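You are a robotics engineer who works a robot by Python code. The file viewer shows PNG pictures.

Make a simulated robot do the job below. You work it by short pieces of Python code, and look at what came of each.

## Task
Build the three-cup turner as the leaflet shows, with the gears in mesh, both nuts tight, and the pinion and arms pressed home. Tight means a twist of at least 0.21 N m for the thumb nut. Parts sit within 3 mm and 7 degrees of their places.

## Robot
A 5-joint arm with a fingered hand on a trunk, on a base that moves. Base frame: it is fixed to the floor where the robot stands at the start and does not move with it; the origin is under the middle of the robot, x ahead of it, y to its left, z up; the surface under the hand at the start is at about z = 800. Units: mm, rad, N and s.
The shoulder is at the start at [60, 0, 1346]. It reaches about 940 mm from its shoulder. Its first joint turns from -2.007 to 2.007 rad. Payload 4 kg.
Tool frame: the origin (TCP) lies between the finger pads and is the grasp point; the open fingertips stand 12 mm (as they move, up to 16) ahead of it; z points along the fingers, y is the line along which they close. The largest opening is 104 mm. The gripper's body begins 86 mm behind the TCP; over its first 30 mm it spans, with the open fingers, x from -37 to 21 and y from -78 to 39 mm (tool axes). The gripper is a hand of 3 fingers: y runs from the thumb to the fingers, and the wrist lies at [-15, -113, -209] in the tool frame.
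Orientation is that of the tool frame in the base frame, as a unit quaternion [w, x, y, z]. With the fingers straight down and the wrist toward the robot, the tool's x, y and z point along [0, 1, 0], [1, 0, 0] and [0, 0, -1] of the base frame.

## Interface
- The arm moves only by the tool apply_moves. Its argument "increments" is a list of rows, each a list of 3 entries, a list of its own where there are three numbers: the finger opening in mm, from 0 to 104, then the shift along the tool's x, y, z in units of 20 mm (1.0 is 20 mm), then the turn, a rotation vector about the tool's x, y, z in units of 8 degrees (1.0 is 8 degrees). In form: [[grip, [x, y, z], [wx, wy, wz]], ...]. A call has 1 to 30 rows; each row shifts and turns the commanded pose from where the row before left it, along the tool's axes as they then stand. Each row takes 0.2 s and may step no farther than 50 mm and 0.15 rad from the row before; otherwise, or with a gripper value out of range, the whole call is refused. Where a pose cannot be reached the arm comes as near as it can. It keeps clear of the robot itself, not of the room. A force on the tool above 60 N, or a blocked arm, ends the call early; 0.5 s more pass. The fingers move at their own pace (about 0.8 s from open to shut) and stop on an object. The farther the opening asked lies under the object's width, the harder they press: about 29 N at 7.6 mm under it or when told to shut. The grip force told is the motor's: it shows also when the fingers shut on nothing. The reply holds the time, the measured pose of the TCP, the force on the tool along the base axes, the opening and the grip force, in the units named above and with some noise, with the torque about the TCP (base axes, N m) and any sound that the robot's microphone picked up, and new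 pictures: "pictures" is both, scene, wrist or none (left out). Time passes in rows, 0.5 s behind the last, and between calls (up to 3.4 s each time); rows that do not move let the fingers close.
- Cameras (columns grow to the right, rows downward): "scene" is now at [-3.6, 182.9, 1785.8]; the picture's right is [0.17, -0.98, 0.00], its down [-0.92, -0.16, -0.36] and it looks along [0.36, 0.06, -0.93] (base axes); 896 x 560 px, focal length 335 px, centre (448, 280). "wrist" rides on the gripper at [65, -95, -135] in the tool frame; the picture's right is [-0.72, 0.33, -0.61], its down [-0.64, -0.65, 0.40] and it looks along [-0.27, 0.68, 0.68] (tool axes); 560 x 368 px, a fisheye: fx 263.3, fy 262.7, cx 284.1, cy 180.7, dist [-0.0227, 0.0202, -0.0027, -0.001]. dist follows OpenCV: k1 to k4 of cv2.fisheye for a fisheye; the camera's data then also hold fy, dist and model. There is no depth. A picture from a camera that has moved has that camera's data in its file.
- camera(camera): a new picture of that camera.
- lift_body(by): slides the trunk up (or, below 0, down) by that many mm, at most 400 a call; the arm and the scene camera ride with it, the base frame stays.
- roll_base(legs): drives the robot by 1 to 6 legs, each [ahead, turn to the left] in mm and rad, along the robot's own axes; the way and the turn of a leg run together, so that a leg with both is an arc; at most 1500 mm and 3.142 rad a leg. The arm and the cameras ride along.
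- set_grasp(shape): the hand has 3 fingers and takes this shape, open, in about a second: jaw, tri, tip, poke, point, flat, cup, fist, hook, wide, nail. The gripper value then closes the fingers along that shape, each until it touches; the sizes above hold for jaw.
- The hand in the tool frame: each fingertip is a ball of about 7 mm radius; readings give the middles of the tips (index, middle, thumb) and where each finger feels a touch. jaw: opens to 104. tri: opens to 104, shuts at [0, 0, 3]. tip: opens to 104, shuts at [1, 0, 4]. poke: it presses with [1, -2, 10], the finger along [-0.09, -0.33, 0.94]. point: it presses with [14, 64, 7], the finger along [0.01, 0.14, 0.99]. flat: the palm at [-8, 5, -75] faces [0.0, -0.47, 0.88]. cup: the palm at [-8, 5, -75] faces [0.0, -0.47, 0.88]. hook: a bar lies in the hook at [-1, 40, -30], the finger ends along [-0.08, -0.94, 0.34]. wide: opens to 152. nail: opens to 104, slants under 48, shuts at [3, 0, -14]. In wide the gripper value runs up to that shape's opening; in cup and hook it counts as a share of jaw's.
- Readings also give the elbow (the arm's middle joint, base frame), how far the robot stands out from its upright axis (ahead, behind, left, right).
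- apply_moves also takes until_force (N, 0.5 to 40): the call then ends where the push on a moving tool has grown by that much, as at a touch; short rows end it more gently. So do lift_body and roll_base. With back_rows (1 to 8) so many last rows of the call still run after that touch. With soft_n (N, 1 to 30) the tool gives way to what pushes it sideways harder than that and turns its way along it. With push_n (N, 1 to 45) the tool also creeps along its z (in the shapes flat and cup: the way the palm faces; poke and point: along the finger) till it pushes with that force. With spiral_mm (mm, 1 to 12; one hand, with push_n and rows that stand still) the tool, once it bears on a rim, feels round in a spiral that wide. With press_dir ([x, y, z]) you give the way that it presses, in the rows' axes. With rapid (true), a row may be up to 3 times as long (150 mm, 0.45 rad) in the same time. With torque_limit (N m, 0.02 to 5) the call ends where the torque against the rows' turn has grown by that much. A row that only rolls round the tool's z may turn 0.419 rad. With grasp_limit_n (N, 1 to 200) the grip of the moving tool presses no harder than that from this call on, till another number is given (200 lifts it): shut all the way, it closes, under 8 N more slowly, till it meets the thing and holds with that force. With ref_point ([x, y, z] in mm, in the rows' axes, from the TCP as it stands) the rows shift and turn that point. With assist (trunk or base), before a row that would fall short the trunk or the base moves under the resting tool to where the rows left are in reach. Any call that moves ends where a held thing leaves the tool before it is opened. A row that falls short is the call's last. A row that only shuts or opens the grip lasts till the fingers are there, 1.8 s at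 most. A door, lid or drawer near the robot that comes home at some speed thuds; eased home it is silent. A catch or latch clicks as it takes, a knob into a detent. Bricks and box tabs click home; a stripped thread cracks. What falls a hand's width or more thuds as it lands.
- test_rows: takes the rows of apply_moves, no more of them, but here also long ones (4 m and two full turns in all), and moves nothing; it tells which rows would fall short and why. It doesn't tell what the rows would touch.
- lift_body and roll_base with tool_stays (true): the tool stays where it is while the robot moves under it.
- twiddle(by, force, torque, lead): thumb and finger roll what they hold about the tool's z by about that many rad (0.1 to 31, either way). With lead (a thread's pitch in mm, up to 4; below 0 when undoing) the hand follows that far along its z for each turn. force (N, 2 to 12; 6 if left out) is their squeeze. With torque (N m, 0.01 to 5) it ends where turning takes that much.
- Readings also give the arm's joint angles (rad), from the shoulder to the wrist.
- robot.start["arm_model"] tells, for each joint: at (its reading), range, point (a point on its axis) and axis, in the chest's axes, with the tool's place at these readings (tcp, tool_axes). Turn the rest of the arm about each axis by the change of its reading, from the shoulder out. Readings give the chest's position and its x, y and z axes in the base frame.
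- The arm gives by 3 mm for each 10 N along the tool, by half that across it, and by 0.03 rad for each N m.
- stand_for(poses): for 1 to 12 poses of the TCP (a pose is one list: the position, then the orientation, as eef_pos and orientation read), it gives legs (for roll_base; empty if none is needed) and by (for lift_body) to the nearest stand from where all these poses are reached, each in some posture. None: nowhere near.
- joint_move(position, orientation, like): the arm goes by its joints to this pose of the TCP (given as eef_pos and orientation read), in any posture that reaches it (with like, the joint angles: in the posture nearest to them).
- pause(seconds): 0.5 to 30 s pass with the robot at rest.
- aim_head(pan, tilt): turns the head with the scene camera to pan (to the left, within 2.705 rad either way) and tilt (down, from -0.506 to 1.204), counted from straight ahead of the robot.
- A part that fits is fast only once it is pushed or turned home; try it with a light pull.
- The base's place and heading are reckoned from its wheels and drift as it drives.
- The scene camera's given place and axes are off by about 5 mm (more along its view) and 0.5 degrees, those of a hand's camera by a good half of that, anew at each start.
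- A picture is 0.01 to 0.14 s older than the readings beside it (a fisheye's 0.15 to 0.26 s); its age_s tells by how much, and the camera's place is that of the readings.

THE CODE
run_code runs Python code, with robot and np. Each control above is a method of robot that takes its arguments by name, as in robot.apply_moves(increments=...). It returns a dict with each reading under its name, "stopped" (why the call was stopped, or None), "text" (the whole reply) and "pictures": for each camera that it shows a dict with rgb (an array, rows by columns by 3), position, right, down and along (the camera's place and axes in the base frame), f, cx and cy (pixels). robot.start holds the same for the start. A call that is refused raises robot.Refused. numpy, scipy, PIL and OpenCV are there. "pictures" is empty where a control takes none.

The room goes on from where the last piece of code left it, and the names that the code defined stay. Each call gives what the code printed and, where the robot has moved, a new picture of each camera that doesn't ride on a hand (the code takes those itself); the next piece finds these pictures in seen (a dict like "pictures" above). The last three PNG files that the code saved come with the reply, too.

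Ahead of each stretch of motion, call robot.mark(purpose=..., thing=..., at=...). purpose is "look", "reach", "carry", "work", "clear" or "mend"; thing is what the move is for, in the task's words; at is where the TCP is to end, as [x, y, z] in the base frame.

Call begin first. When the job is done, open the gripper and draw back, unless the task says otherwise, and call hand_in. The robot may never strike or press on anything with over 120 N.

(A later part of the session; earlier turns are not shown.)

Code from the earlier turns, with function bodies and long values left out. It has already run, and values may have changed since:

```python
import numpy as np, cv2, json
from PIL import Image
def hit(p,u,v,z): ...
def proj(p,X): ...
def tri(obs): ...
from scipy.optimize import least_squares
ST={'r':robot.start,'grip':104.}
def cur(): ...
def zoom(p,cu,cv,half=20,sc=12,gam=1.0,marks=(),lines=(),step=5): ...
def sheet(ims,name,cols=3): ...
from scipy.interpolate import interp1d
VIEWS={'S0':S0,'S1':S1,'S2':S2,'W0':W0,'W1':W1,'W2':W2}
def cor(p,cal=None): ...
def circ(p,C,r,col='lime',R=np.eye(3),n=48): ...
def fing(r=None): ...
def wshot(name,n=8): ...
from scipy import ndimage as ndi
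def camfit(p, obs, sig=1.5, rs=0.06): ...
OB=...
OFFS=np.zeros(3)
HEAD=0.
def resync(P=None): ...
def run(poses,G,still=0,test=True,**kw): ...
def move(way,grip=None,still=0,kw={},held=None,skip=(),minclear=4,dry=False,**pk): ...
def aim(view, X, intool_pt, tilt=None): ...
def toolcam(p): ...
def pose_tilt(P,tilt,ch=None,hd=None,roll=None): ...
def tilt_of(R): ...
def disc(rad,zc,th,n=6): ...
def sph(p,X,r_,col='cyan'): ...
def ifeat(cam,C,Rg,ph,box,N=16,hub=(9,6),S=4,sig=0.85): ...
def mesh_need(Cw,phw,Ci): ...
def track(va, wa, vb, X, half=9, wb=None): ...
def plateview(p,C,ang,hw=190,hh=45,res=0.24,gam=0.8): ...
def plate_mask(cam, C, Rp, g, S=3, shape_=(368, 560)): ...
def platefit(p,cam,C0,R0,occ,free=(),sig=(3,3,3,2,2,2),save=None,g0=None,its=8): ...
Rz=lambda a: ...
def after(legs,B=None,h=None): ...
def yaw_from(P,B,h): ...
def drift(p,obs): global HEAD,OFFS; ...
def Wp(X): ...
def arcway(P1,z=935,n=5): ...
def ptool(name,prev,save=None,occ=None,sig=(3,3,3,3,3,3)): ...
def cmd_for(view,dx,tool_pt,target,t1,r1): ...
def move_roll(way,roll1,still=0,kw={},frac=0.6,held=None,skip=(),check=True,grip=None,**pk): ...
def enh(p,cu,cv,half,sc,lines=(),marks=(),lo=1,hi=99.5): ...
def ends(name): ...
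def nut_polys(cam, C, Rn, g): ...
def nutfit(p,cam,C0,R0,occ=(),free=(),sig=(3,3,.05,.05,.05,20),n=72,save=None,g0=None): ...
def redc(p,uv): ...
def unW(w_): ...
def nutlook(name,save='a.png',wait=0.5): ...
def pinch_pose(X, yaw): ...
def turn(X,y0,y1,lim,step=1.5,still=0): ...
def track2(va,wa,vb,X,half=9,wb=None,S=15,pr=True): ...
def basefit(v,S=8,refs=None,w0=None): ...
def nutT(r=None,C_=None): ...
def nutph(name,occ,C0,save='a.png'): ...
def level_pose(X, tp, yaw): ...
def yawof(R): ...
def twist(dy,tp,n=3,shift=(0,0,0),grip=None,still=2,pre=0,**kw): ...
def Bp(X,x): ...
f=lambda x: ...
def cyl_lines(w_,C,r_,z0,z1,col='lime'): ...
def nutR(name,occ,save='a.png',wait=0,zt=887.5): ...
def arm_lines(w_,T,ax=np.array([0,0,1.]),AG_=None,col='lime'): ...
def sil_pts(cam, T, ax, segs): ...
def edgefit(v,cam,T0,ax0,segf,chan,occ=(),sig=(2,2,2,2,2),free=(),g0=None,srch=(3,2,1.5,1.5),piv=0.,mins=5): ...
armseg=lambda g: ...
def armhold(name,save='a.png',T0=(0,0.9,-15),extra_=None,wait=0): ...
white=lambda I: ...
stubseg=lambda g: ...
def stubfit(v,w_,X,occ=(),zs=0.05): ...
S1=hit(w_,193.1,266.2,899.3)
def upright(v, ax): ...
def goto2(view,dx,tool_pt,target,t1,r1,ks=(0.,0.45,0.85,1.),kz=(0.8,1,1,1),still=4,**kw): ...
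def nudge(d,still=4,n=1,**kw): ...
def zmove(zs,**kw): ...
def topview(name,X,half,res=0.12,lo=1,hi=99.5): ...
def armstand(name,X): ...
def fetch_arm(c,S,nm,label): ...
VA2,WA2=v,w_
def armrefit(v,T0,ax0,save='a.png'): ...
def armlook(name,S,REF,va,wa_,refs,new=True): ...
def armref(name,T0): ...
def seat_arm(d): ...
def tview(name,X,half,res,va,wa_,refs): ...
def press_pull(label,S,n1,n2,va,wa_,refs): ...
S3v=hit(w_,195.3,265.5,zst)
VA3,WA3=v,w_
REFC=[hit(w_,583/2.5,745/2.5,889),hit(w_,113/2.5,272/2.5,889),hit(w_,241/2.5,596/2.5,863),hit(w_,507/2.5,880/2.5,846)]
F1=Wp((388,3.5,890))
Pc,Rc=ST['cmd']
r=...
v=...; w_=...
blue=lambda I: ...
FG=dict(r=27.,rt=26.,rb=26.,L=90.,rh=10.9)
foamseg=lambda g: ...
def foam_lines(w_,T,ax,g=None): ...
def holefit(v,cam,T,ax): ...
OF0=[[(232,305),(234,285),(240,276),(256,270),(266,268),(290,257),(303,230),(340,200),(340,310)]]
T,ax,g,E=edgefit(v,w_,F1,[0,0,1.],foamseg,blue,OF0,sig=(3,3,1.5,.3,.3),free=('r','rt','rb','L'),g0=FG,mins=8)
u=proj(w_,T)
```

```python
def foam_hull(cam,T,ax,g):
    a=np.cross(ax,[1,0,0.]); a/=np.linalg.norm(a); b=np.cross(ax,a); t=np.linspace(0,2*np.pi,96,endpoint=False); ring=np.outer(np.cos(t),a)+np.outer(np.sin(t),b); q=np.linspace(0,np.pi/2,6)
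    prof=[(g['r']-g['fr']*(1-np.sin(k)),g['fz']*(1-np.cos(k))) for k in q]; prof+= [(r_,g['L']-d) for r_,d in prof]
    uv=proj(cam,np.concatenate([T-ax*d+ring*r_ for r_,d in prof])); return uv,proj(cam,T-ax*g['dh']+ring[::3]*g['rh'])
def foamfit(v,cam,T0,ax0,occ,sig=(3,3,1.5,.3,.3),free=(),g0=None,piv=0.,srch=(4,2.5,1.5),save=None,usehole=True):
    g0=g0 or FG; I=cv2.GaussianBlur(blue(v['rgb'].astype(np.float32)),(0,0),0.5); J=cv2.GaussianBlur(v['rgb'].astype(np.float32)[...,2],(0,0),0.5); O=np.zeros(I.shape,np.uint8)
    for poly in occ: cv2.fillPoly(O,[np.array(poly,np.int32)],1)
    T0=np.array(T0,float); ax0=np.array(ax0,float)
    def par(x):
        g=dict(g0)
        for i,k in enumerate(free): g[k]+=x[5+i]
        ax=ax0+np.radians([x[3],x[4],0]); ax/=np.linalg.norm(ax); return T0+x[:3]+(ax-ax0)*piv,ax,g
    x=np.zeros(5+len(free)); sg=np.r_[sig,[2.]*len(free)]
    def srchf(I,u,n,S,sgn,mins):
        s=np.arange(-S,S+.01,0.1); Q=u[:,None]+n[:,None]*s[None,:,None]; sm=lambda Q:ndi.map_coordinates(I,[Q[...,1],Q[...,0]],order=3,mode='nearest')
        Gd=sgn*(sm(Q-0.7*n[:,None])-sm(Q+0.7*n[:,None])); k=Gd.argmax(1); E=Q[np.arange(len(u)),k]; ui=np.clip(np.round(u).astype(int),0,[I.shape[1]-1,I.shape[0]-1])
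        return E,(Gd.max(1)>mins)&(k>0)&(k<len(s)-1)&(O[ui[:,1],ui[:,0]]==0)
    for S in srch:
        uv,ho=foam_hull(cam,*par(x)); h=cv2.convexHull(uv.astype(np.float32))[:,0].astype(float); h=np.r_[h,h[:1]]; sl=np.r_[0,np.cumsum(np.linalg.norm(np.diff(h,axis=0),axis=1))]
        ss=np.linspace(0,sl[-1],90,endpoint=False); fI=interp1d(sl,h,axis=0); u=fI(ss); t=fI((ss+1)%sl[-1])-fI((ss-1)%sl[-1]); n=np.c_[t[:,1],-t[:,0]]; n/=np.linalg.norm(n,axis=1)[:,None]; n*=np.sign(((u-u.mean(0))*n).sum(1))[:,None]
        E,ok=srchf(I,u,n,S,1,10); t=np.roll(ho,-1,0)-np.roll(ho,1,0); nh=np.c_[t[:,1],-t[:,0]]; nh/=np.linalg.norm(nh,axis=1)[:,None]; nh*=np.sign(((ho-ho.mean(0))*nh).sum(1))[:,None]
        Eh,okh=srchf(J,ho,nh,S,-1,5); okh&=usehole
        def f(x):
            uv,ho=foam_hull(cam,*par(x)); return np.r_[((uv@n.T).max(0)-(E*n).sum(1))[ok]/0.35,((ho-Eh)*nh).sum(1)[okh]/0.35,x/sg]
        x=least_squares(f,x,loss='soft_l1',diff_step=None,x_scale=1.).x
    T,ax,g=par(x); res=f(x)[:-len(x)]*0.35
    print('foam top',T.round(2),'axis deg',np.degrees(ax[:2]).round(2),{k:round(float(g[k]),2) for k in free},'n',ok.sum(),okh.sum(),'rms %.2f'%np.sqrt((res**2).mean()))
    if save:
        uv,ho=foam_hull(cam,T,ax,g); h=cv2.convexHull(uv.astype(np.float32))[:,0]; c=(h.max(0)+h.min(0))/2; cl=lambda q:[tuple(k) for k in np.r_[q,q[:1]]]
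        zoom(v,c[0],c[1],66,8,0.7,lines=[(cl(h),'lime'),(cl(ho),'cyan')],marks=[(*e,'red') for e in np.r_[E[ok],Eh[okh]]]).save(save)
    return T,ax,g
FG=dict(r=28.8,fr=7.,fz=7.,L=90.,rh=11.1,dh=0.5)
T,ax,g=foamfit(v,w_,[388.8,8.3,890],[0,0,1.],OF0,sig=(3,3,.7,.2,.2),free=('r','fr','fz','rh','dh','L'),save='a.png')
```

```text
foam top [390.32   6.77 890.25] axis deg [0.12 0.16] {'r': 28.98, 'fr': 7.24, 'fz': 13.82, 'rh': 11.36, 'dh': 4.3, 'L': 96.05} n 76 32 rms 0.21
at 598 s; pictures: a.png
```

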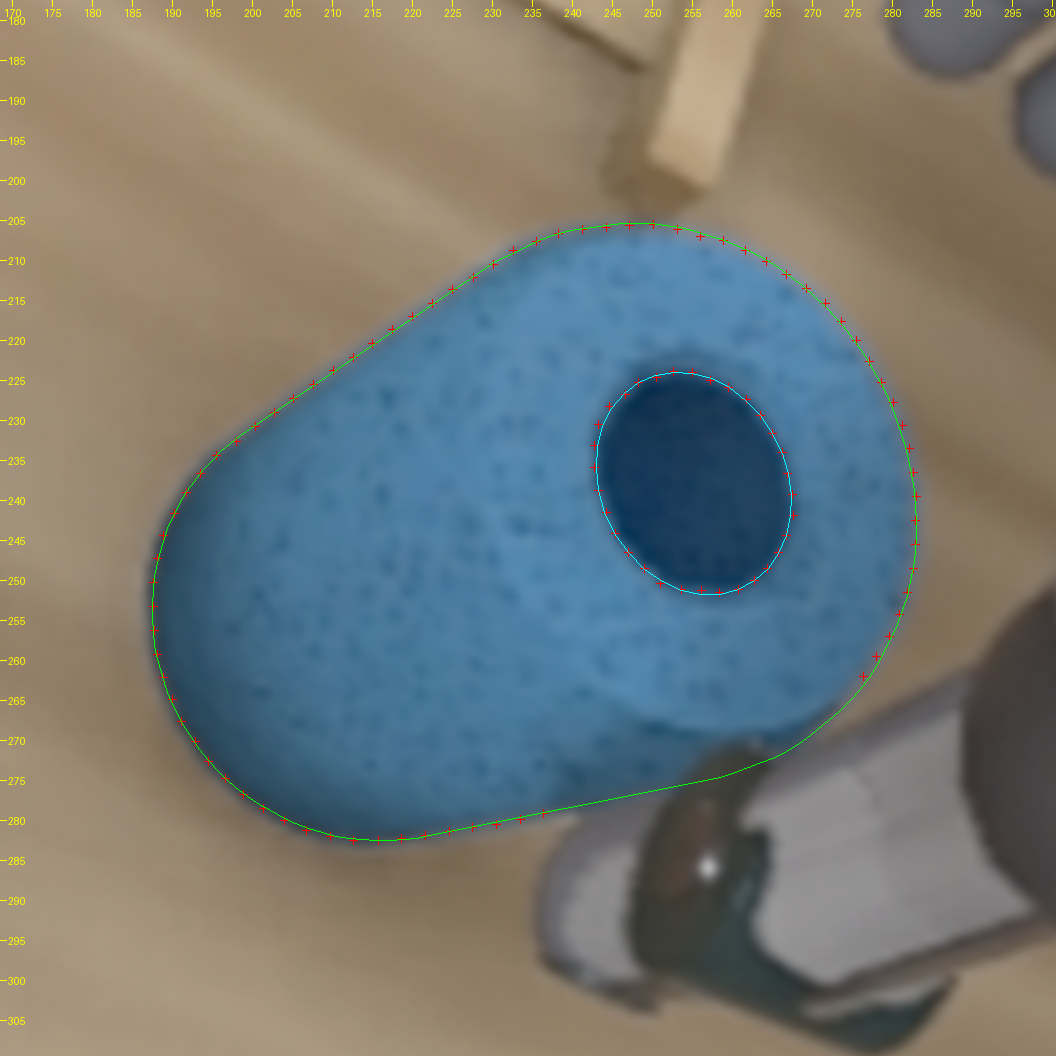

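```python
def onetable(name,X0,occ,g0,save,free=('r','fr','fz','rh','dh')):
    v=VIEWS[name]; w_=cor(v); out=[]
    for L in (86,90,94,98):
        g1=dict(g0); g1['L']=L; out.append(foamfit(v,w_,[X0[0],X0[1],800+L],[0,0,1.],occ,sig=(3,3,.05,.2,.2),free=free,g0=g1,save=save if L==94 else None))
    return out
g0=dict(r=28.3,fr=7.,fz=11.,L=90.,rh=11.1,dh=2.5)
print('W161'); onetable('W161',(389,8),OF0,g0,None)
print('W119'); onetable('W119',(389,7),[[(286,190),(288,172),(300,158),(330,150),(330,200)]],g0,'a.png')
print('W147'); o_=onetable('W147',(389,7),[],g0,'b.png')
```

```text
W161
foam top [390.49   6.6  886.  ] axis deg [ 0.39 -0.01] {'r': 29.02, 'fr': 2.36, 'fz': 10.12, 'rh': 11.4, 'dh': 0.39} n 75 32 rms 0.31
foam top [389.29   7.72 890.  ] axis deg [0.27 0.11] {'r': 28.65, 'fr': 4.03, 'fz': 13.45, 'rh': 11.24, 'dh': 2.12} n 76 32 rms 0.24
foam top [388.32   8.59 894.  ] axis deg [0.19 0.2 ] {'r': 28.33, 'fr': 7.11, 'fz': 13.71, 'rh': 11.11, 'dh': 4.3} n 76 32 rms 0.21
foam top [387.19   9.6  898.  ] axis deg [0.05 0.29] {'r': 28.02, 'fr': 9.82, 'fz': 16.28, 'rh': 10.96, 'dh': 6.22} n 76 32 rms 0.19
W119
foam top [392.27   7.58 886.  ] axis deg [0.22 0.3 ] {'r': 28.88, 'fr': 1.6, 'fz': 11.96, 'rh': 11.08, 'dh': 0.07} n 71 17 rms 0.23
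foam top [390.01   8.52 890.  ] axis deg [0.13 0.13] {'r': 28.54, 'fr': 4.3, 'fz': 12.12, 'rh': 11.07, 'dh': 1.99} n 72 17 rms 0.25
foam top [388.1    9.71 894.  ] axis deg [0.16 0.4 ] {'r': 28.27, 'fr': 8.33, 'fz': 12.58, 'rh': 10.83, 'dh': 4.12} n 72 17 rms 0.24
foam top [386.09  10.56 898.  ] axis deg [0.07 0.23] {'r': 28.04, 'fr': 11.53, 'fz': 16.41, 'rh': 10.81, 'dh': 6.25} n 73 17 rms 0.22
W147
foam top [392.71   4.36 886.  ] axis deg [-0.02 -0.1 ] {'r': 28.75, 'fr': 2.18, 'fz': 13.06, 'rh': 10.93, 'dh': 0.31} n 90 32 rms 0.21
foam top [391.05   6.27 890.  ] axis deg [-0.07 -0.15] {'r': 28.6, 'fr': 5.17, 'fz': 13.4, 'rh': 10.85, 'dh': 2.26} n 90 32 rms 0.17
foam top [389.55   7.99 894.  ] axis deg [-0.09 -0.13] {'r': 28.34, 'fr': 9.2, 'fz': 13.33, 'rh': 10.81, 'dh': 4.44} n 90 32 rms 0.17
foam top [388.02   9.83 898.  ] axis deg [-0.08 -0.11] {'r': 28.17, 'fr': 13.46, 'fz': 15.91, 'rh': 10.73, 'dh': 6.52} n 90 32 rms 0.18
at 598 s; pictures: a.png, b.png
```

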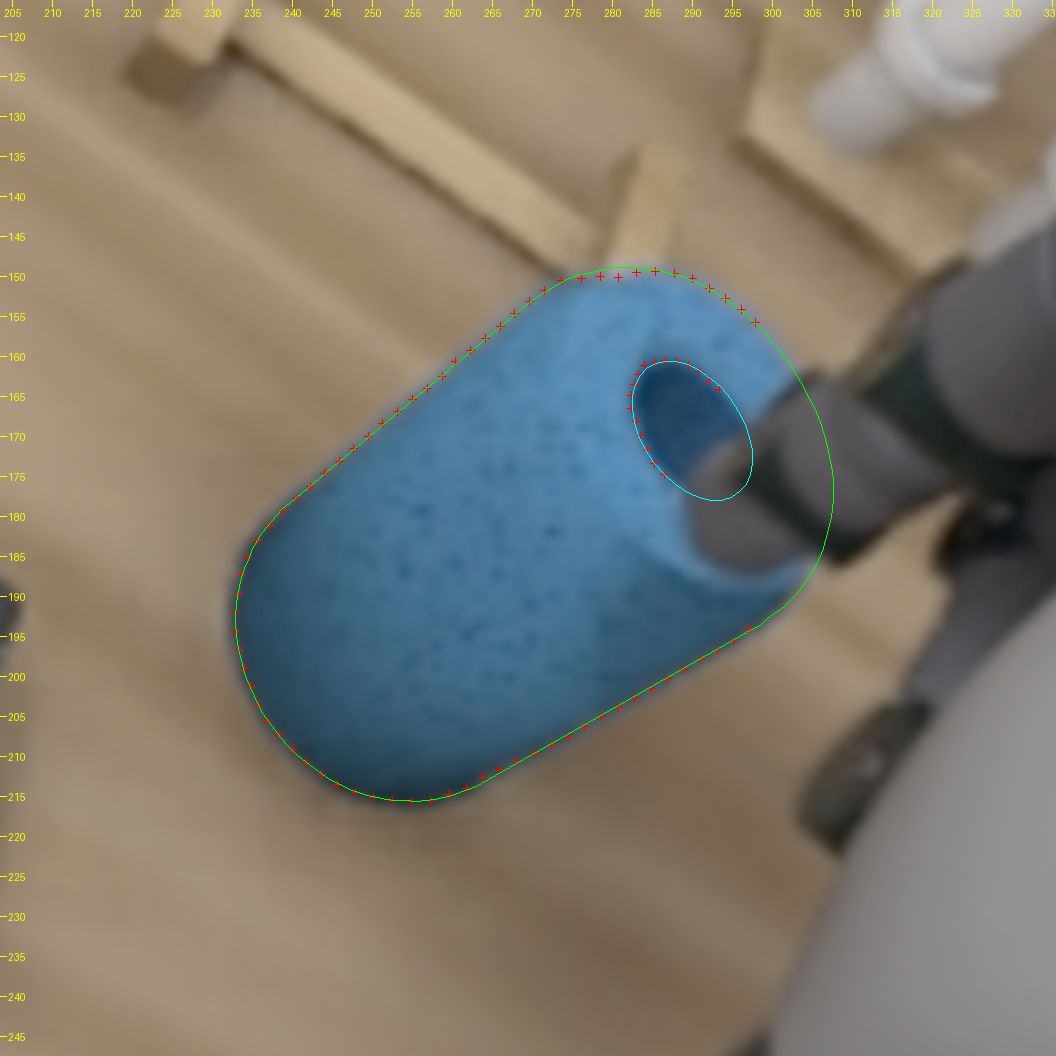

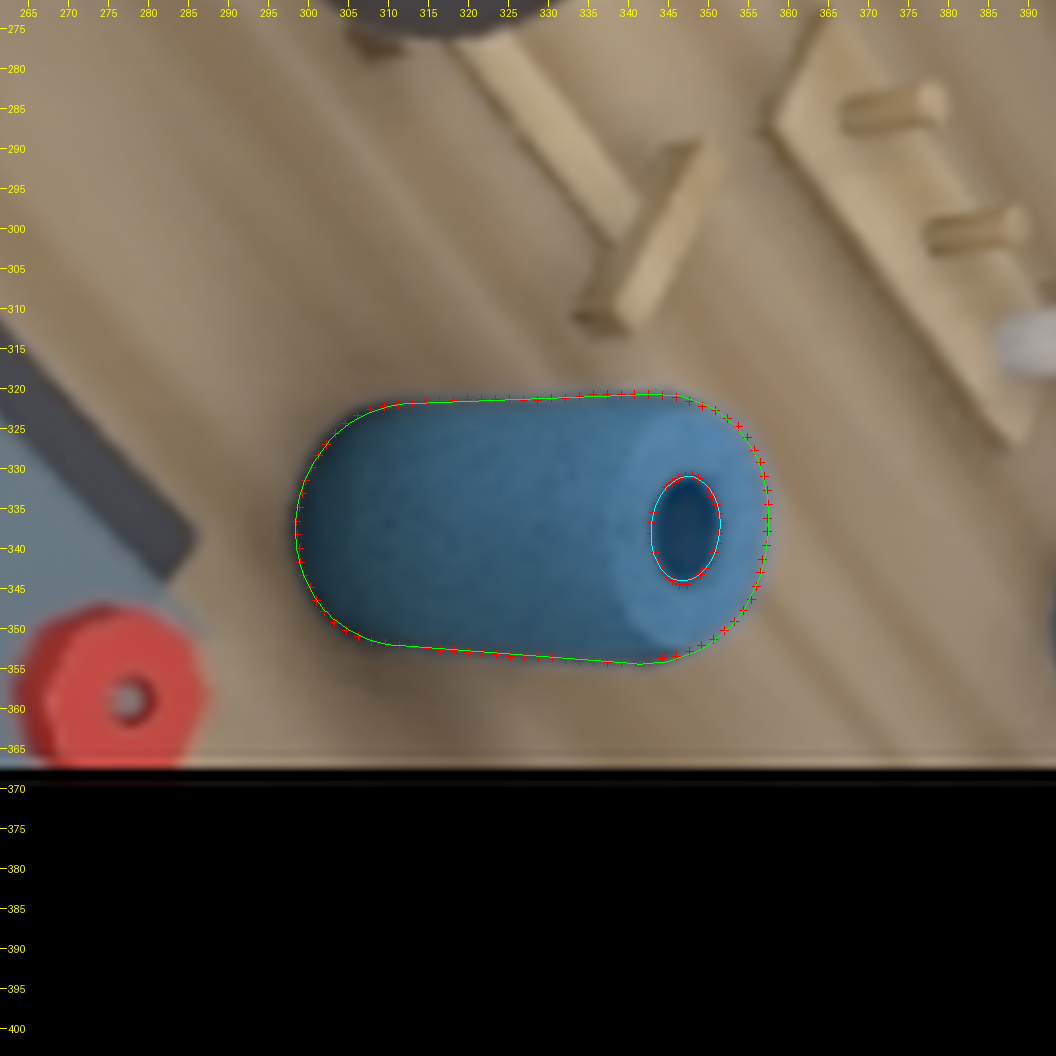

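```python
FG=dict(r=28.6,fr=4.3,fz=13.,L=90.,rh=11.15,dh=2.1); F1v=np.array([389.3,7.7,890.])
resync(); ST['tilt']=float(tilt_of(cur()[1]))
Tc=aim(v,[F1v[0],F1v[1],871.5],np.array([0.,0.4,0.]),tilt=0); print(Tc)
r=move([(Tc[0],Tc[1],903,0),(*Tc,0)],grip=72,still=3,skip=('foam1',),vmax=18,acc=7,rad=12,gfrom=0.5,gto=1)
OFG=[[(232,305),(234,280),(240,270),(256,262),(266,260),(290,250),(302,232),(304,212),(325,190),(345,180),(345,310)],[(268,196),(268,170),(330,165),(330,195),(305,210),(290,200)]]
def foamstand(name,X):
    v=wshot(name); w_=cor(v); fing()
    T,ax,g=foamfit(v,w_,X,[0,0,1.],OFG,sig=(3,3,2,.2,.2),save='a.png')
    c=v['R'].T@(T-ax*22-v['P']); print('top in tool',v['R'].T@(T-v['P']),'axis at tips',c); return v,c
if not r['stopped']: v,c=foamstand('W162',F1v)
```

```text
[389.02   7.58 871.45]
clear: [('armP3', (37, 'cam', [389.0, 8.0, 871.0])), ('base', (58, 'thumb', [389.0, 8.0, 871.0])), ('plate', (61, 'thumb2', [389.0, 8.0, 871.0])), ('nutR', (61, 'thumb2', [389.0, 8.0, 871.0]))]
t 599.9 stop None | pos [388.7, 8.4, 871.3] z [0.001, -0.002, -1.0] yaw -7.2 | F [-0.3, 0.6, -0.3] T [0.01, 0.01, 0.0] | open 70.7 gf 0.0 | chest [-167.3, 10.7, 1142.1]
tips [[9.3, 43.3, 4.4], [-9.3, 43.7, 4.5], [0.0, -43.8, 2.4]] touch None meanF [-0.28, -0.01, -0.27]
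foam top [388.26   7.89 891.  ] axis deg [0.31 0.01] {} n 37 19 rms 0.26
top in tool [ -0.63  -0.2  -19.68] axis at tips [-0.62 -0.35  2.31]
at 600 s; pictures: scene, a.png
```

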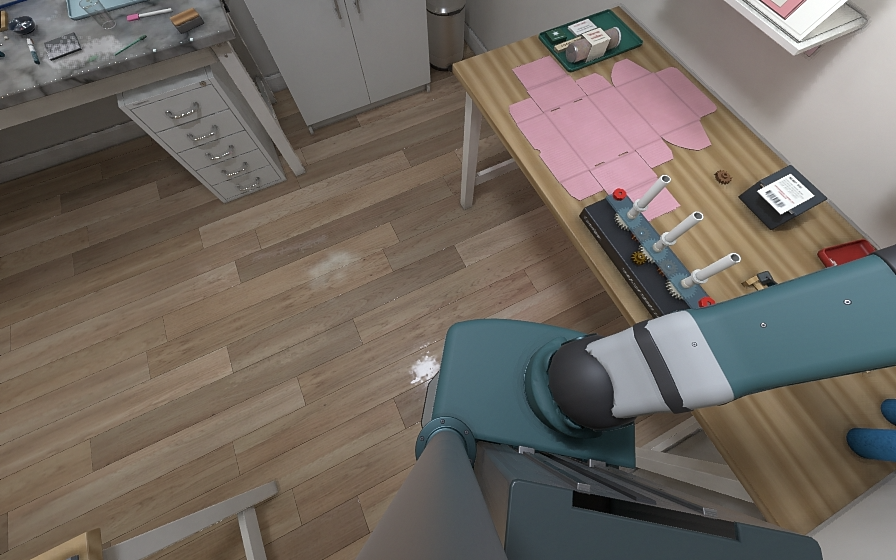

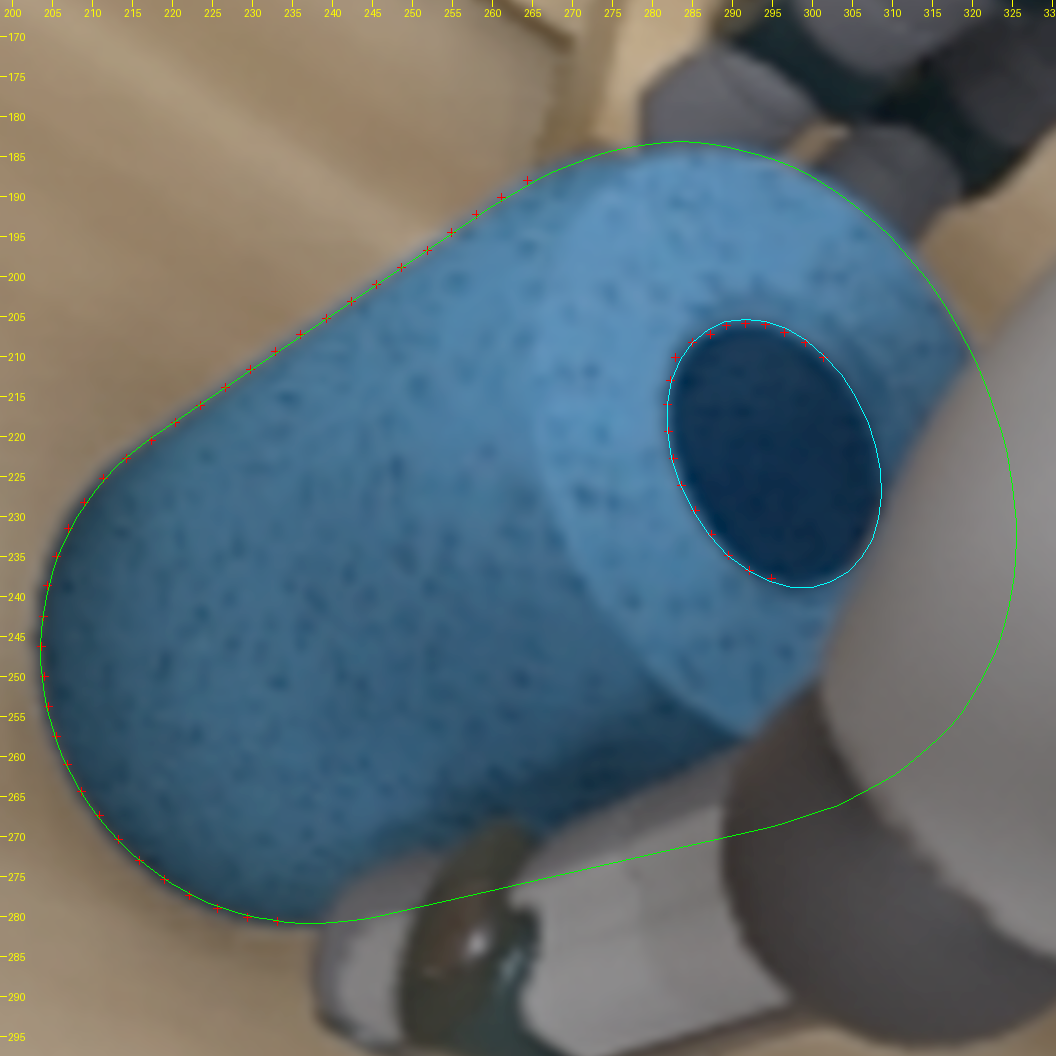

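```python
HF=[((0,0,0),(0,0,46),28.6)]+disc(22,64,7,4)
def fetch_foam(c,S,nm,label,mid):
    Pc,Rc=ST['cmd']; P1_=Pc+Rc@np.array([c[0],c[1]-0.3,0])
    r=run([(P1_,pose_tilt(P1_,0))]*2,[63,0],still=3,grasp_limit_n=6); fing()
    if r['stopped'] or r['opening']<40: return r
    OB.pop(nm,None); robot.mark(purpose='carry',thing=label,at=[float(S[0]),float(S[1]),990.])
    E1=np.array([S[0],S[1],1011+71.5+11])+pose_tilt(S,0)@np.array([-25,33,0])
    r=move([P1_+[0,0,45]]+mid(P1_,E1)+[E1],still=4,held=HF,rad=45,vmax=38,acc=8,v0=7); fing(); return r
r=fetch_foam(c,S1,'foam1','first blue foam',lambda P,E:[(P[0]+10,P[1]+60,1040),(E[0]+55,E[1]-90,1098)])
if not r['stopped']:
    v=wshot('W163'); w_=cor(v); tc=toolcam(v)
    OFH=[[(236,305),(238,275),(244,264),(258,256),(268,254),(292,247),(302,232),(304,212),(325,190),(345,180),(345,310)],[(266,190),(266,165),(330,165),(330,195),(312,200),(296,188),(280,186)]]
    Tf,axf,g=foamfit(v,tc,[0,0,-19.5],[0,0,-1.],OFH,sig=(1,1,1,2,2),piv=22,save='a.png'); print('bottom',Tf-axf*90)
    Image.fromarray(v['rgb']).resize((1400,920),Image.LANCZOS).save('b.png')
```

```text
t 601.8 stop None | pos [387.8, 9.0, 870.9] z [0.001, -0.002, -1.0] yaw -7.2 | F [-0.6, 0.0, 0.2] T [0.02, -0.01, -0.01] | open 51.9 gf 5.7 | chest [-167.3, 10.7, 1142.1]
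tips [[8.9, 33.3, 4.1], [-8.8, 33.4, 4.5], [0.2, -34.7, 3.3]] touch [[7.2, 28.7, 3.7], [-6.8, 27.9, 4.8], [-1.2, -27.9, 3.3]] meanF [0.24, 0.14, 0.02]
clear: [('armP1', (13, 'held', [305.0, 342.0, 1094.0])), ('armP3', (37, 'cam', [388.0, 7.0, 883.0])), ('armP2', (43, 'held', [343.0, 277.0, 1096.0])), ('base', (59, 'held', [389.0, 14.0, 926.0]))]
t 606.1 stop None | pos [302.7, 343.9, 1092.0] z [0.004, 0.003, -1.0] yaw 31.2 | F [-0.3, -0.6, 0.4] T [-0.01, 0.01, 0.03] | open 51.3 gf 6.4 | chest [-167.4, 10.8, 1142.1]
tips [[8.9, 33.3, 4.1], [-9.4, 32.0, 4.1], [-0.3, -33.0, 3.3]] touch [[7.9, 27.5, 3.6], [-6.8, 26.6, 4.6], [0.1, -27.4, 2.7]] meanF [-0.13, 0.06, -0.24]
foam top [  1.9    0.94 -18.74] axis deg [1.58 1.55] {} n 39 24 rms 0.23
bottom [-0.59 -1.49 71.19]
at 606 s; pictures: scene, a.png, b.png
```

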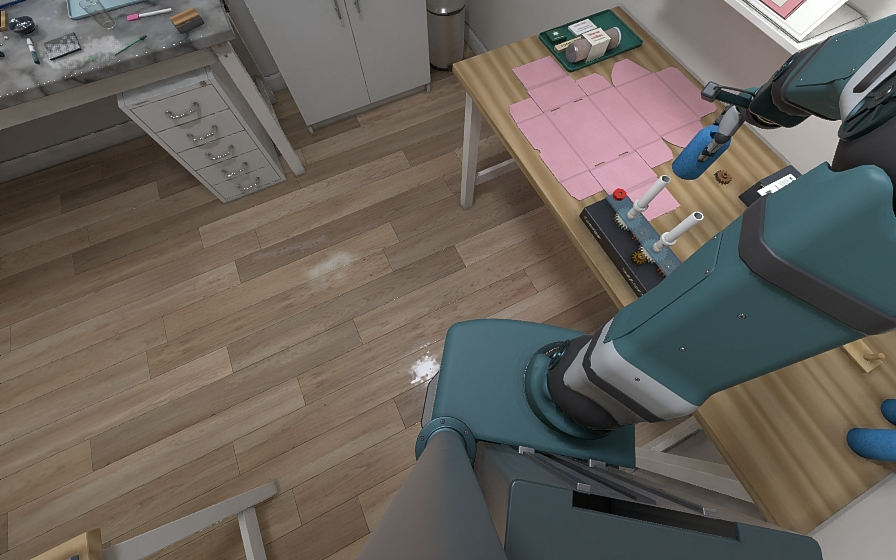

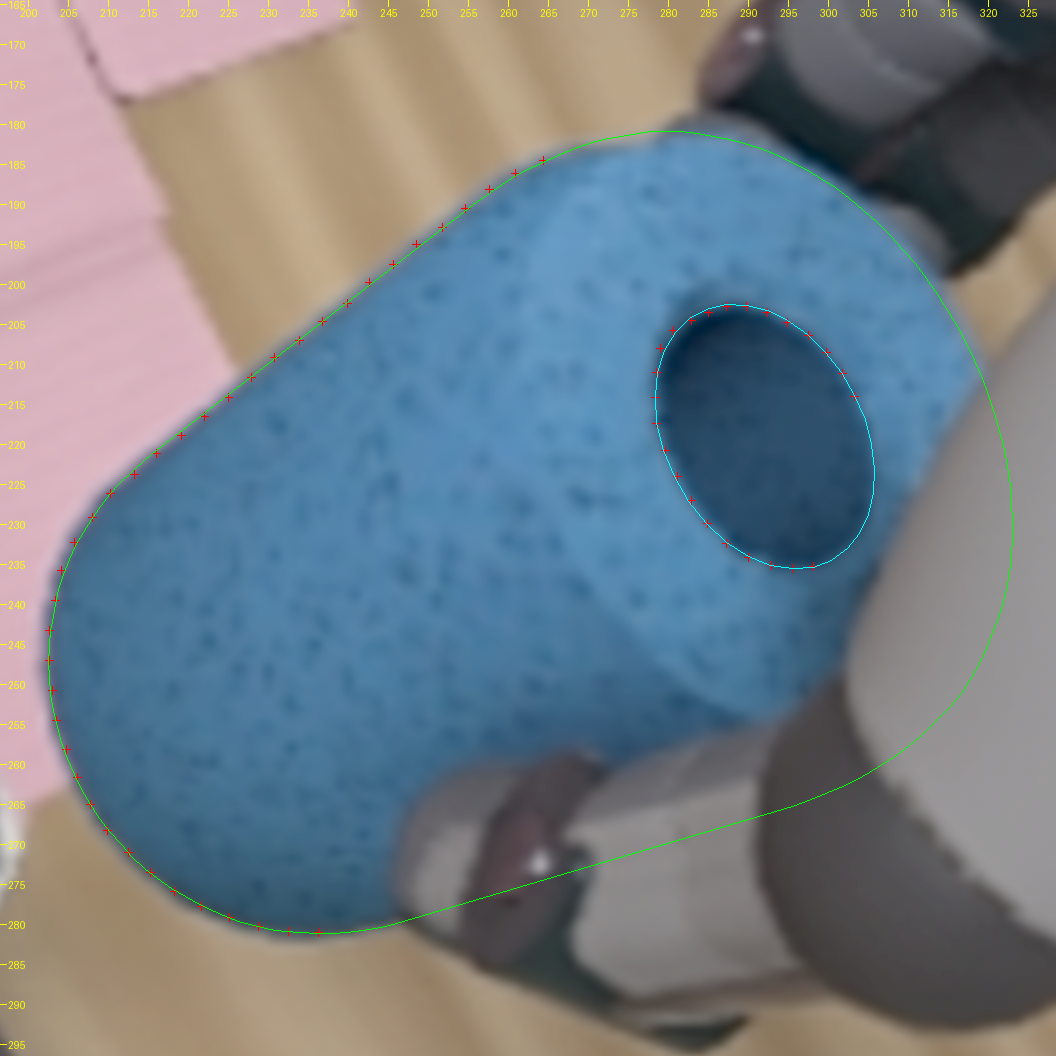

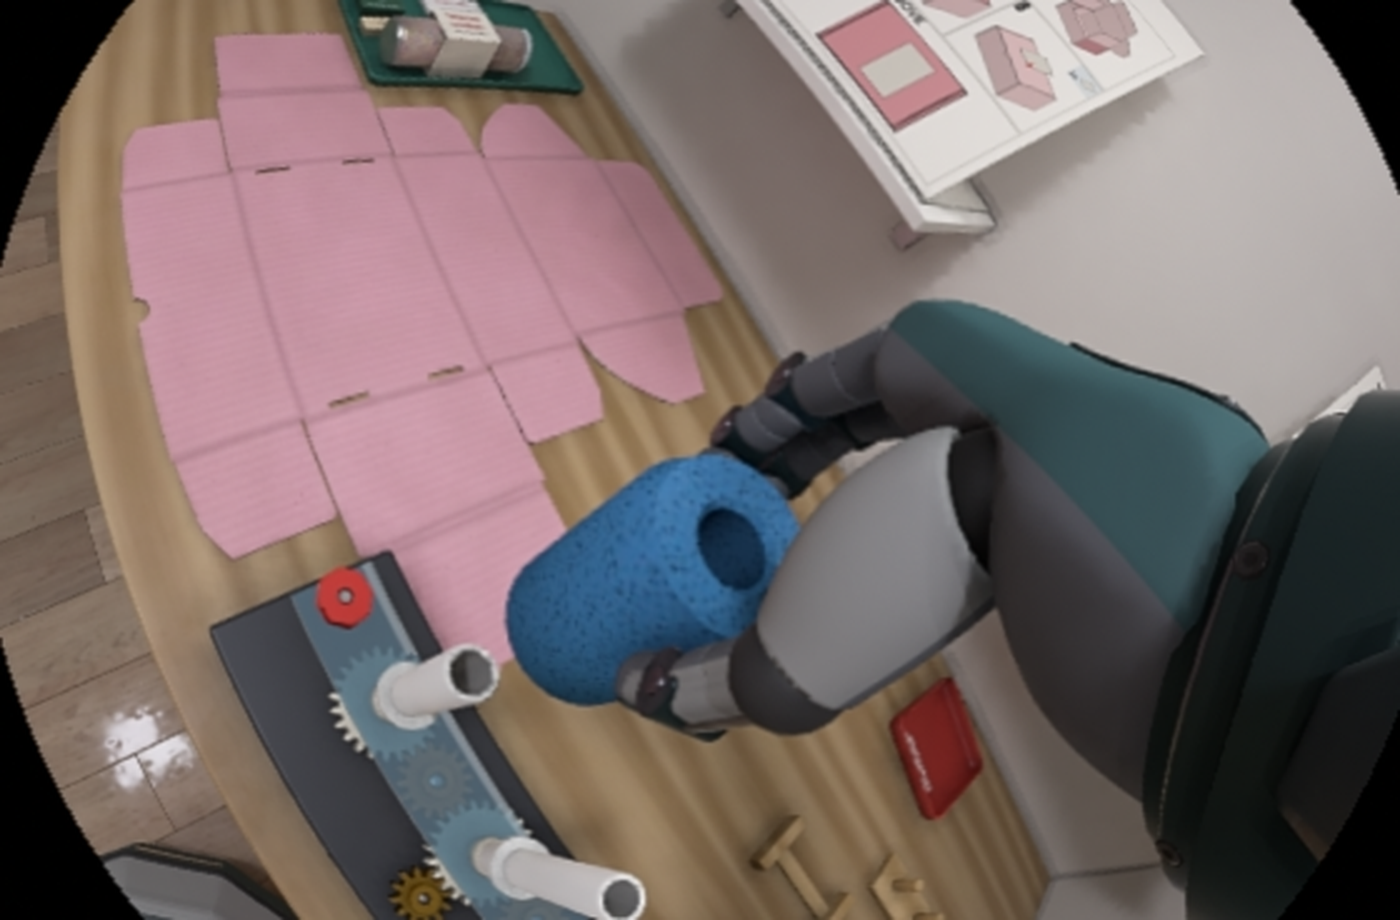

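```python
def ringfit(v,cam,T,r0=7.8,pr=False):
    I=cv2.GaussianBlur(v['rgb'].astype(np.float32).mean(2),(0,0),0.4); t=np.linspace(0,2*np.pi,48,endpoint=False); ring=np.c_[np.cos(t),np.sin(t),0*t]; C=np.array(T,float); r_=r0
    for it in range(5):
        S_=3.5 if it<2 else 1.8; rr=r_+np.arange(-S_,S_+.01,0.05); Q=proj(cam,C+ring[:,None]*rr[None,:,None]); S=ndi.map_coordinates(I,[Q[...,1],Q[...,0]],order=3); G=S[:,16:]-S[:,:-16]; k=G.argmax(1); e=rr[k+8]; ok=G.max(1)>0.4*np.median(G.max(1))
        s=least_squares(lambda y:((y[0]*np.cos(t)+y[1]*np.sin(t)+y[2])-e)[ok]/0.2,[0,0,r_],loss='soft_l1').x; C=C+[s[0],s[1],0]; r_=s[2] if it>1 else r0
    if pr: print('ring',C.round(2),'r %.2f'%r_)
    return C,r_
# one frame for all: that of W147
RB=[hit(WA2,284/2.5,369/2.5,887.5),hit(WA2,390/2.5,727/2.5,861.5),hit(WA2,143/2.5,443/2.5,844.5),hit(WA2,695/2.5,897/2.5,887.5),hit(WA2,335/2.5,349/2.5,844.5),hit(WA2,288/2.5,226/2.5,800.5),hit(WA2,690/2.5,317/2.5,812)]
HB=(13,14,8,8,6,12,16)
def regis(name,use=None,S=6,pr=False):
    v=VIEWS[name]; w0=cor(v); o=[]
    for i,(X,h_) in enumerate(zip(RB,HB)):
        u=proj(w0,X)
        if use is not None and i not in use: continue
        o.append(track2(VA2,WA2,v,X,h_,S=S,pr=pr))
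    w2,dx=camfit(v,o,sig=2,rs=0.1); return w2,dx
CAM={'W147':WA2}
for n,use in (('W155',(0,1,3,6)),('W156',(0,1,3,6)),('W160',(0,1,3,6)),('W163',(0,1,2,4,5)),('W150',(0,1,2,5,6))):
    print(n); CAM[n]=regis(n,use,pr=True)[0]
TOP0={'P1':[263,345.5,1009.5],'P2':[270,246,1009.5]}; TOPS={}
for k,names in (('P1',('W147','W150','W155','W156','W160','W163')),('P2',('W155','W156','W160','W163'))):
    obs=[]
    for n in names:
        C_,r_=ringfit(VIEWS[n],CAM[n],TOP0[k]); obs.append((CAM[n],*proj(CAM[n],C_))); print(k,n,C_.round(1),round(r_,2))
    X,res=tri(obs); TOPS[k]=X; print(k,X,res)
```

```text
W155
track [259. 401. 888.] [ 0.  -1.6] 0.91
track [226. 241. 862.] [ 0.2 -1.2] 0.85
track [282.  87. 888.] [ 0.2 -1. ] 0.97
track [620. 372. 812.] [-0.2 -1.8] 0.89
cam shift [-0.21  0.95  0.43  0.04  0.01  0.01] res px [ 0.1 -0.1  0.   0.  -0.   0.1 -0.1 -0.1]
W156
track [259. 401. 888.] [ 0.  -0.6] 0.94
track [226. 241. 862.] [ 0.  -0.2] 0.85
track [282.  87. 888.] [0.2 0.2] 0.94
track [620. 372. 812.] [-1. -1.] 0.89
cam shift [-0.37 -0.07  0.55  0.03 -0.02  0.  ] res px [ 0.   0.   0.1 -0.1 -0.   0.2 -0.1 -0.1]
W160
track [259. 401. 888.] [-1.8 -1.6] 0.93
track [226. 241. 862.] [-1.6 -0.8] 0.83
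track [282.  87. 888.] [-0.8 -1.2] 0.96
track [620. 372. 812.] [-6.  -2.8] 0.88
cam shift [ 0.45  0.33 -0.14  0.16 -0.2  -0.05] res px [ 0.  -0.   0.3  0.1 -0.4  0.1  0.2 -0.4]
W163
track [259. 401. 888.] [1.  0.8] 0.78
track [226. 241. 862.] [0.6 1.2] 0.72
track [187. 414. 844.] [0.8 1.4] 0.99
track [306. 423. 844.] [0.6 1.2] 0.99
track [330. 548. 800.] [0.4 0. ] 0.98
cam shift [-1.03 -1.28  0.65  0.02 -0.03  0.04] res px [-0.2 -0.1  0.  -0.1  0.1  0.3  0.1  0.2  0.  -0.3]
W150
track [259. 401. 888.] [-0.6  0.8] 0.98
track [226. 241. 862.] [-0.6  0.6] 0.92
track [187. 414. 844.] [-1.   0.8] 1.0
track [330. 548. 800.] [-4.4  1. ] 0.99
track [620. 372. 812.] [0.  0.4] 0.89
cam shift [ 0.58 -0.84 -0.8   0.1  -0.09 -0.14] res px [-0.4  0.  -0.   0.2 -0.2  0.2  1.5 -0.2 -0.6 -0.3]
P1 W147 [ 262.7  344.6 1009.5] 7.75
P1 W150 [ 263.4  344.3 1009.5] 7.66
P1 W155 [ 262.6  346.  1009.5] 7.63
P1 W156 [ 262.9  346.  1009.5] 7.6
P1 W160 [ 263.9  346.4 1009.5] 7.56
P1 W163 [ 262.3  343.2 1009.5] 7.87
P1 [ 261.36  343.2  1011.99] [array([0.3, 0.1]), array([-0.1, -0.5]), array([0.2, 0.2]), array([ 0.2, -0.1]), array([-0.6,  0.2]), array([-0. ,  0.1])]
P2 W155 [ 270.2  246.8 1009.5] 7.75
P2 W156 [ 270.4  246.8 1009.5] 7.77
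P2 W160 [ 271.   246.6 1009.5] 7.78
P2 W163 [ 269.4  243.8 1009.5] 7.71
P2 [ 268.1   245.4  1012.82] [array([0. , 0.3]), array([ 0.4, -0. ]), array([-0.4, -0.3]), array([-0., -0.])]
at 606 s; pictures: none, as the robot has not moved
```

```python
A1t,r_=ringfit(v,w_,[263.3,344.6,1011.3],pr=True); bot=Tf-axf*90
VF,WF=v,w_; REFF=[hit(w_,345/2.5,596/2.5,887),hit(w_,213/2.5,630/2.5,844),hit(w_,423/2.5,898/2.5,861),hit(w_,347/2.5,400/2.5,800)]; HFF=(14,8,8,14)
def foamlook(name,A,T0,ax0,va,wa_,refs,hs):
    v=wshot(name); tc=toolcam(v); Tf,axf,g=foamfit(v,tc,T0,ax0,OFH,sig=(.7,.7,.3,1.5,1.5),piv=22); bot=Tf-axf*90
    o=[track2(va,wa_,v,X,h_,S=5,pr=False) for X,h_ in zip(refs,hs)]; w2,dx=camfit(v,o,sig=1.5,rs=0.08)
    B=w2['position']+np.c_[w2['right'],w2['down'],w2['along']]@np.c_[tc['right'],tc['down'],tc['along']].T@(bot-tc['position'])
    print('bottom in tool',bot,'base',B,'minus arm top',B-A,'axis',np.degrees((v['R']@axf)[:2]).round(2))
    uv,ho=foam_hull(tc,Tf,axf,FG); h=cv2.convexHull(uv.astype(np.float32))[:,0]; cl=lambda q:[tuple(k) for k in np.r_[q,q[:1]]]
    zoom(v,245,238,75,7,0.8,lines=[(cl(h),'lime'),(cl(ho),'cyan'),circ(w2,A,10,'red'),circ(w2,B,11.1,'yellow'),circ(w2,A-[0,0,95],15.8,'red')]).save('a.png'); return v,B,Tf,axf
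t1,r1=upright(v,axf); print(t1,r1)
r=goto2(v,np.zeros(6),bot,A1t+[0,0,4],t1,r1,ks=(0.15,0.42,0.72,0.93,1),kz=(0.05,0.2,0.5,0.85,1))
if not r['stopped']: v,B,Tf2,axf2=foamlook('W164',A1t,Tf,axf,VF,WF,REFF,HFF)
```

```text
ring [ 262.33  344.43 1011.3 ] r 7.78
1.338341933836356 2.5758905580014297
t 608.0 stop None | pos [263.4, 342.8, 1087.3] z [0.01, 0.038, -0.999] yaw 31.3 | F [0.5, 0.0, 0.3] T [0.03, -0.02, -0.01] | open 51.3 gf 5.5 | chest [-167.4, 10.8, 1142.1]
foam top [  2.28   1.38 -18.62] axis deg [1.39 2.02] {} n 39 25 rms 0.28
cam shift [-0.06  0.36 -0.18  0.03 -0.03 -0.1 ] res px [-0.1 -0.   0.3 -0.1 -0.3  0.2  0.3 -0. ]
bottom in tool [ 0.09 -1.79 71.3 ] base [ 262.47  344.95 1015.97] minus arm top [0.15 0.52 4.67] axis [0.43 0.06]
at 608 s; pictures: scene, a.png
```

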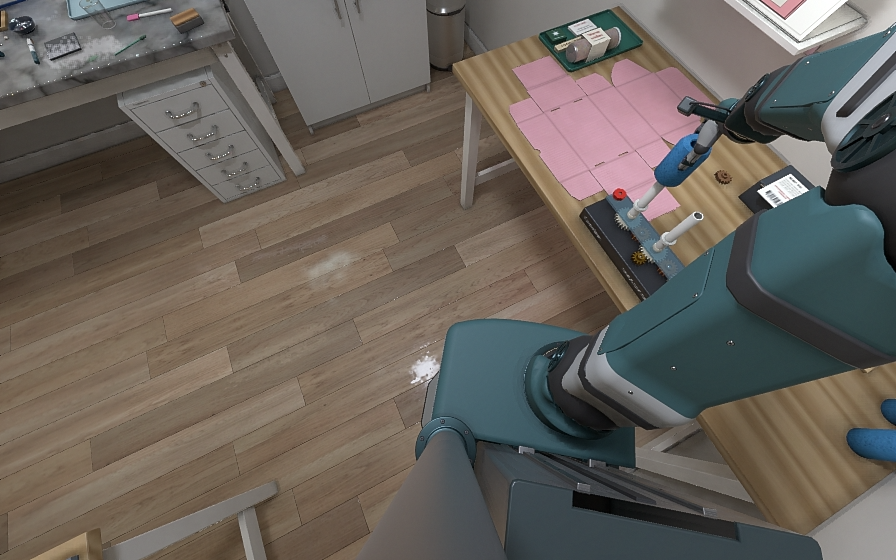

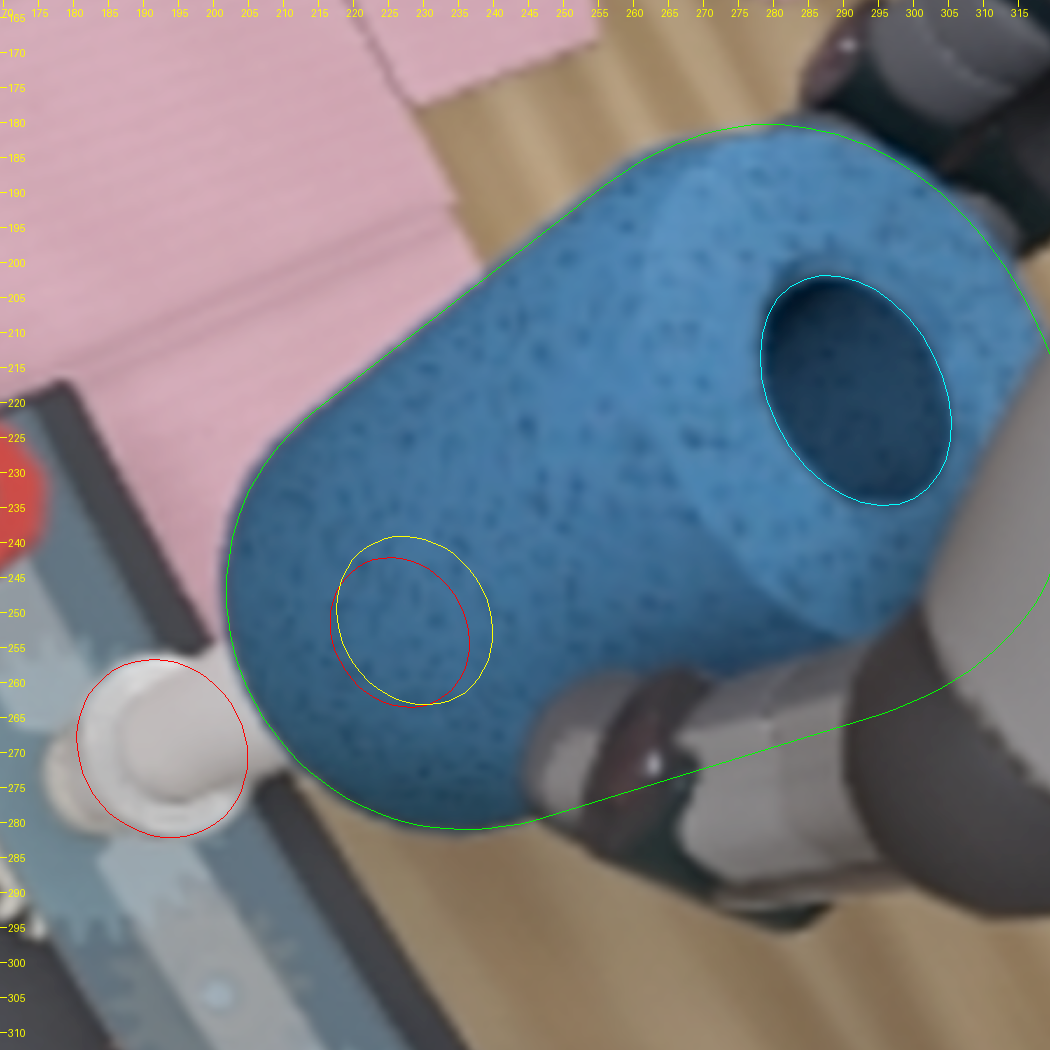

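```python
def slide_foam(d,gap,lean=(0,0)):
    Pc,Rc=ST['cmd']; t=ST['tilt']; d=np.array([d[0],d[1],0]); zs=np.r_[1,3,5.5,8,11,np.arange(15,gap+101,5)]
    Ps=[Pc+d+[0,0,-z]+np.r_[lean,0]*np.clip((z-gap-5)/90,0,1) for z in zs]
    r=run([(P_,pose_tilt(P_,t)) for P_ in Ps],[0]*len(Ps),still=2,until_force=4); ST['tilt']=t; fing(); return r
z0=ST['r']['eef_pos'][2]
r=slide_foam((-0.1,-0.6),4.7,(0.7,0.3)); print('sank',z0-r['eef_pos'][2])
v,B,Tf2,axf2=foamlook('W165',A1t,Tf2,axf2,VF,WF,REFF,HFF)
```

```text
t 613.5 stop stopped in row 25: the force on the tool changed by as much as was asked; the commanded pose now lies on the row's line, as far along as the tool got | pos [262.1, 341.1, 988.7] z [0.009, 0.036, -0.999] yaw 31.4 | F [-0.2, 0.2, 1.2] T [-0.01, 0.01, -0.03] | open 50.8 gf 5.9 | chest [-167.6, 10.7, 1142.1]
   >> stopped in row 25: the force on the tool changed by as much as was asked; the commanded pose now lies on the row's line, as far along as the tool got
tips [[8.9, 33.3, 4.1], [-9.4, 32.0, 4.1], [-0.3, -33.0, 3.3]] touch [[7.5, 28.1, 4.7], [-6.6, 27.0, 3.7], [0.0, -28.2, 3.0]] meanF None
sank 98.59999999999991
foam top [  2.53   0.58 -18.42] axis deg [1.49 1.66] {} n 39 13 rms 0.49
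cam shift [ 2.55  1.89 -1.01  0.01 -0.03 -0.17] res px [-0.  -0.4  0.6 -0.  -0.5  0.4  0.1  0.2]
bottom in tool [ 0.19 -2.03 71.51] base [263.68 344.43 916.25] minus arm top [  1.35   0.   -95.05] axis [0.18 0.07]
at 614 s; pictures: scene, a.png
```

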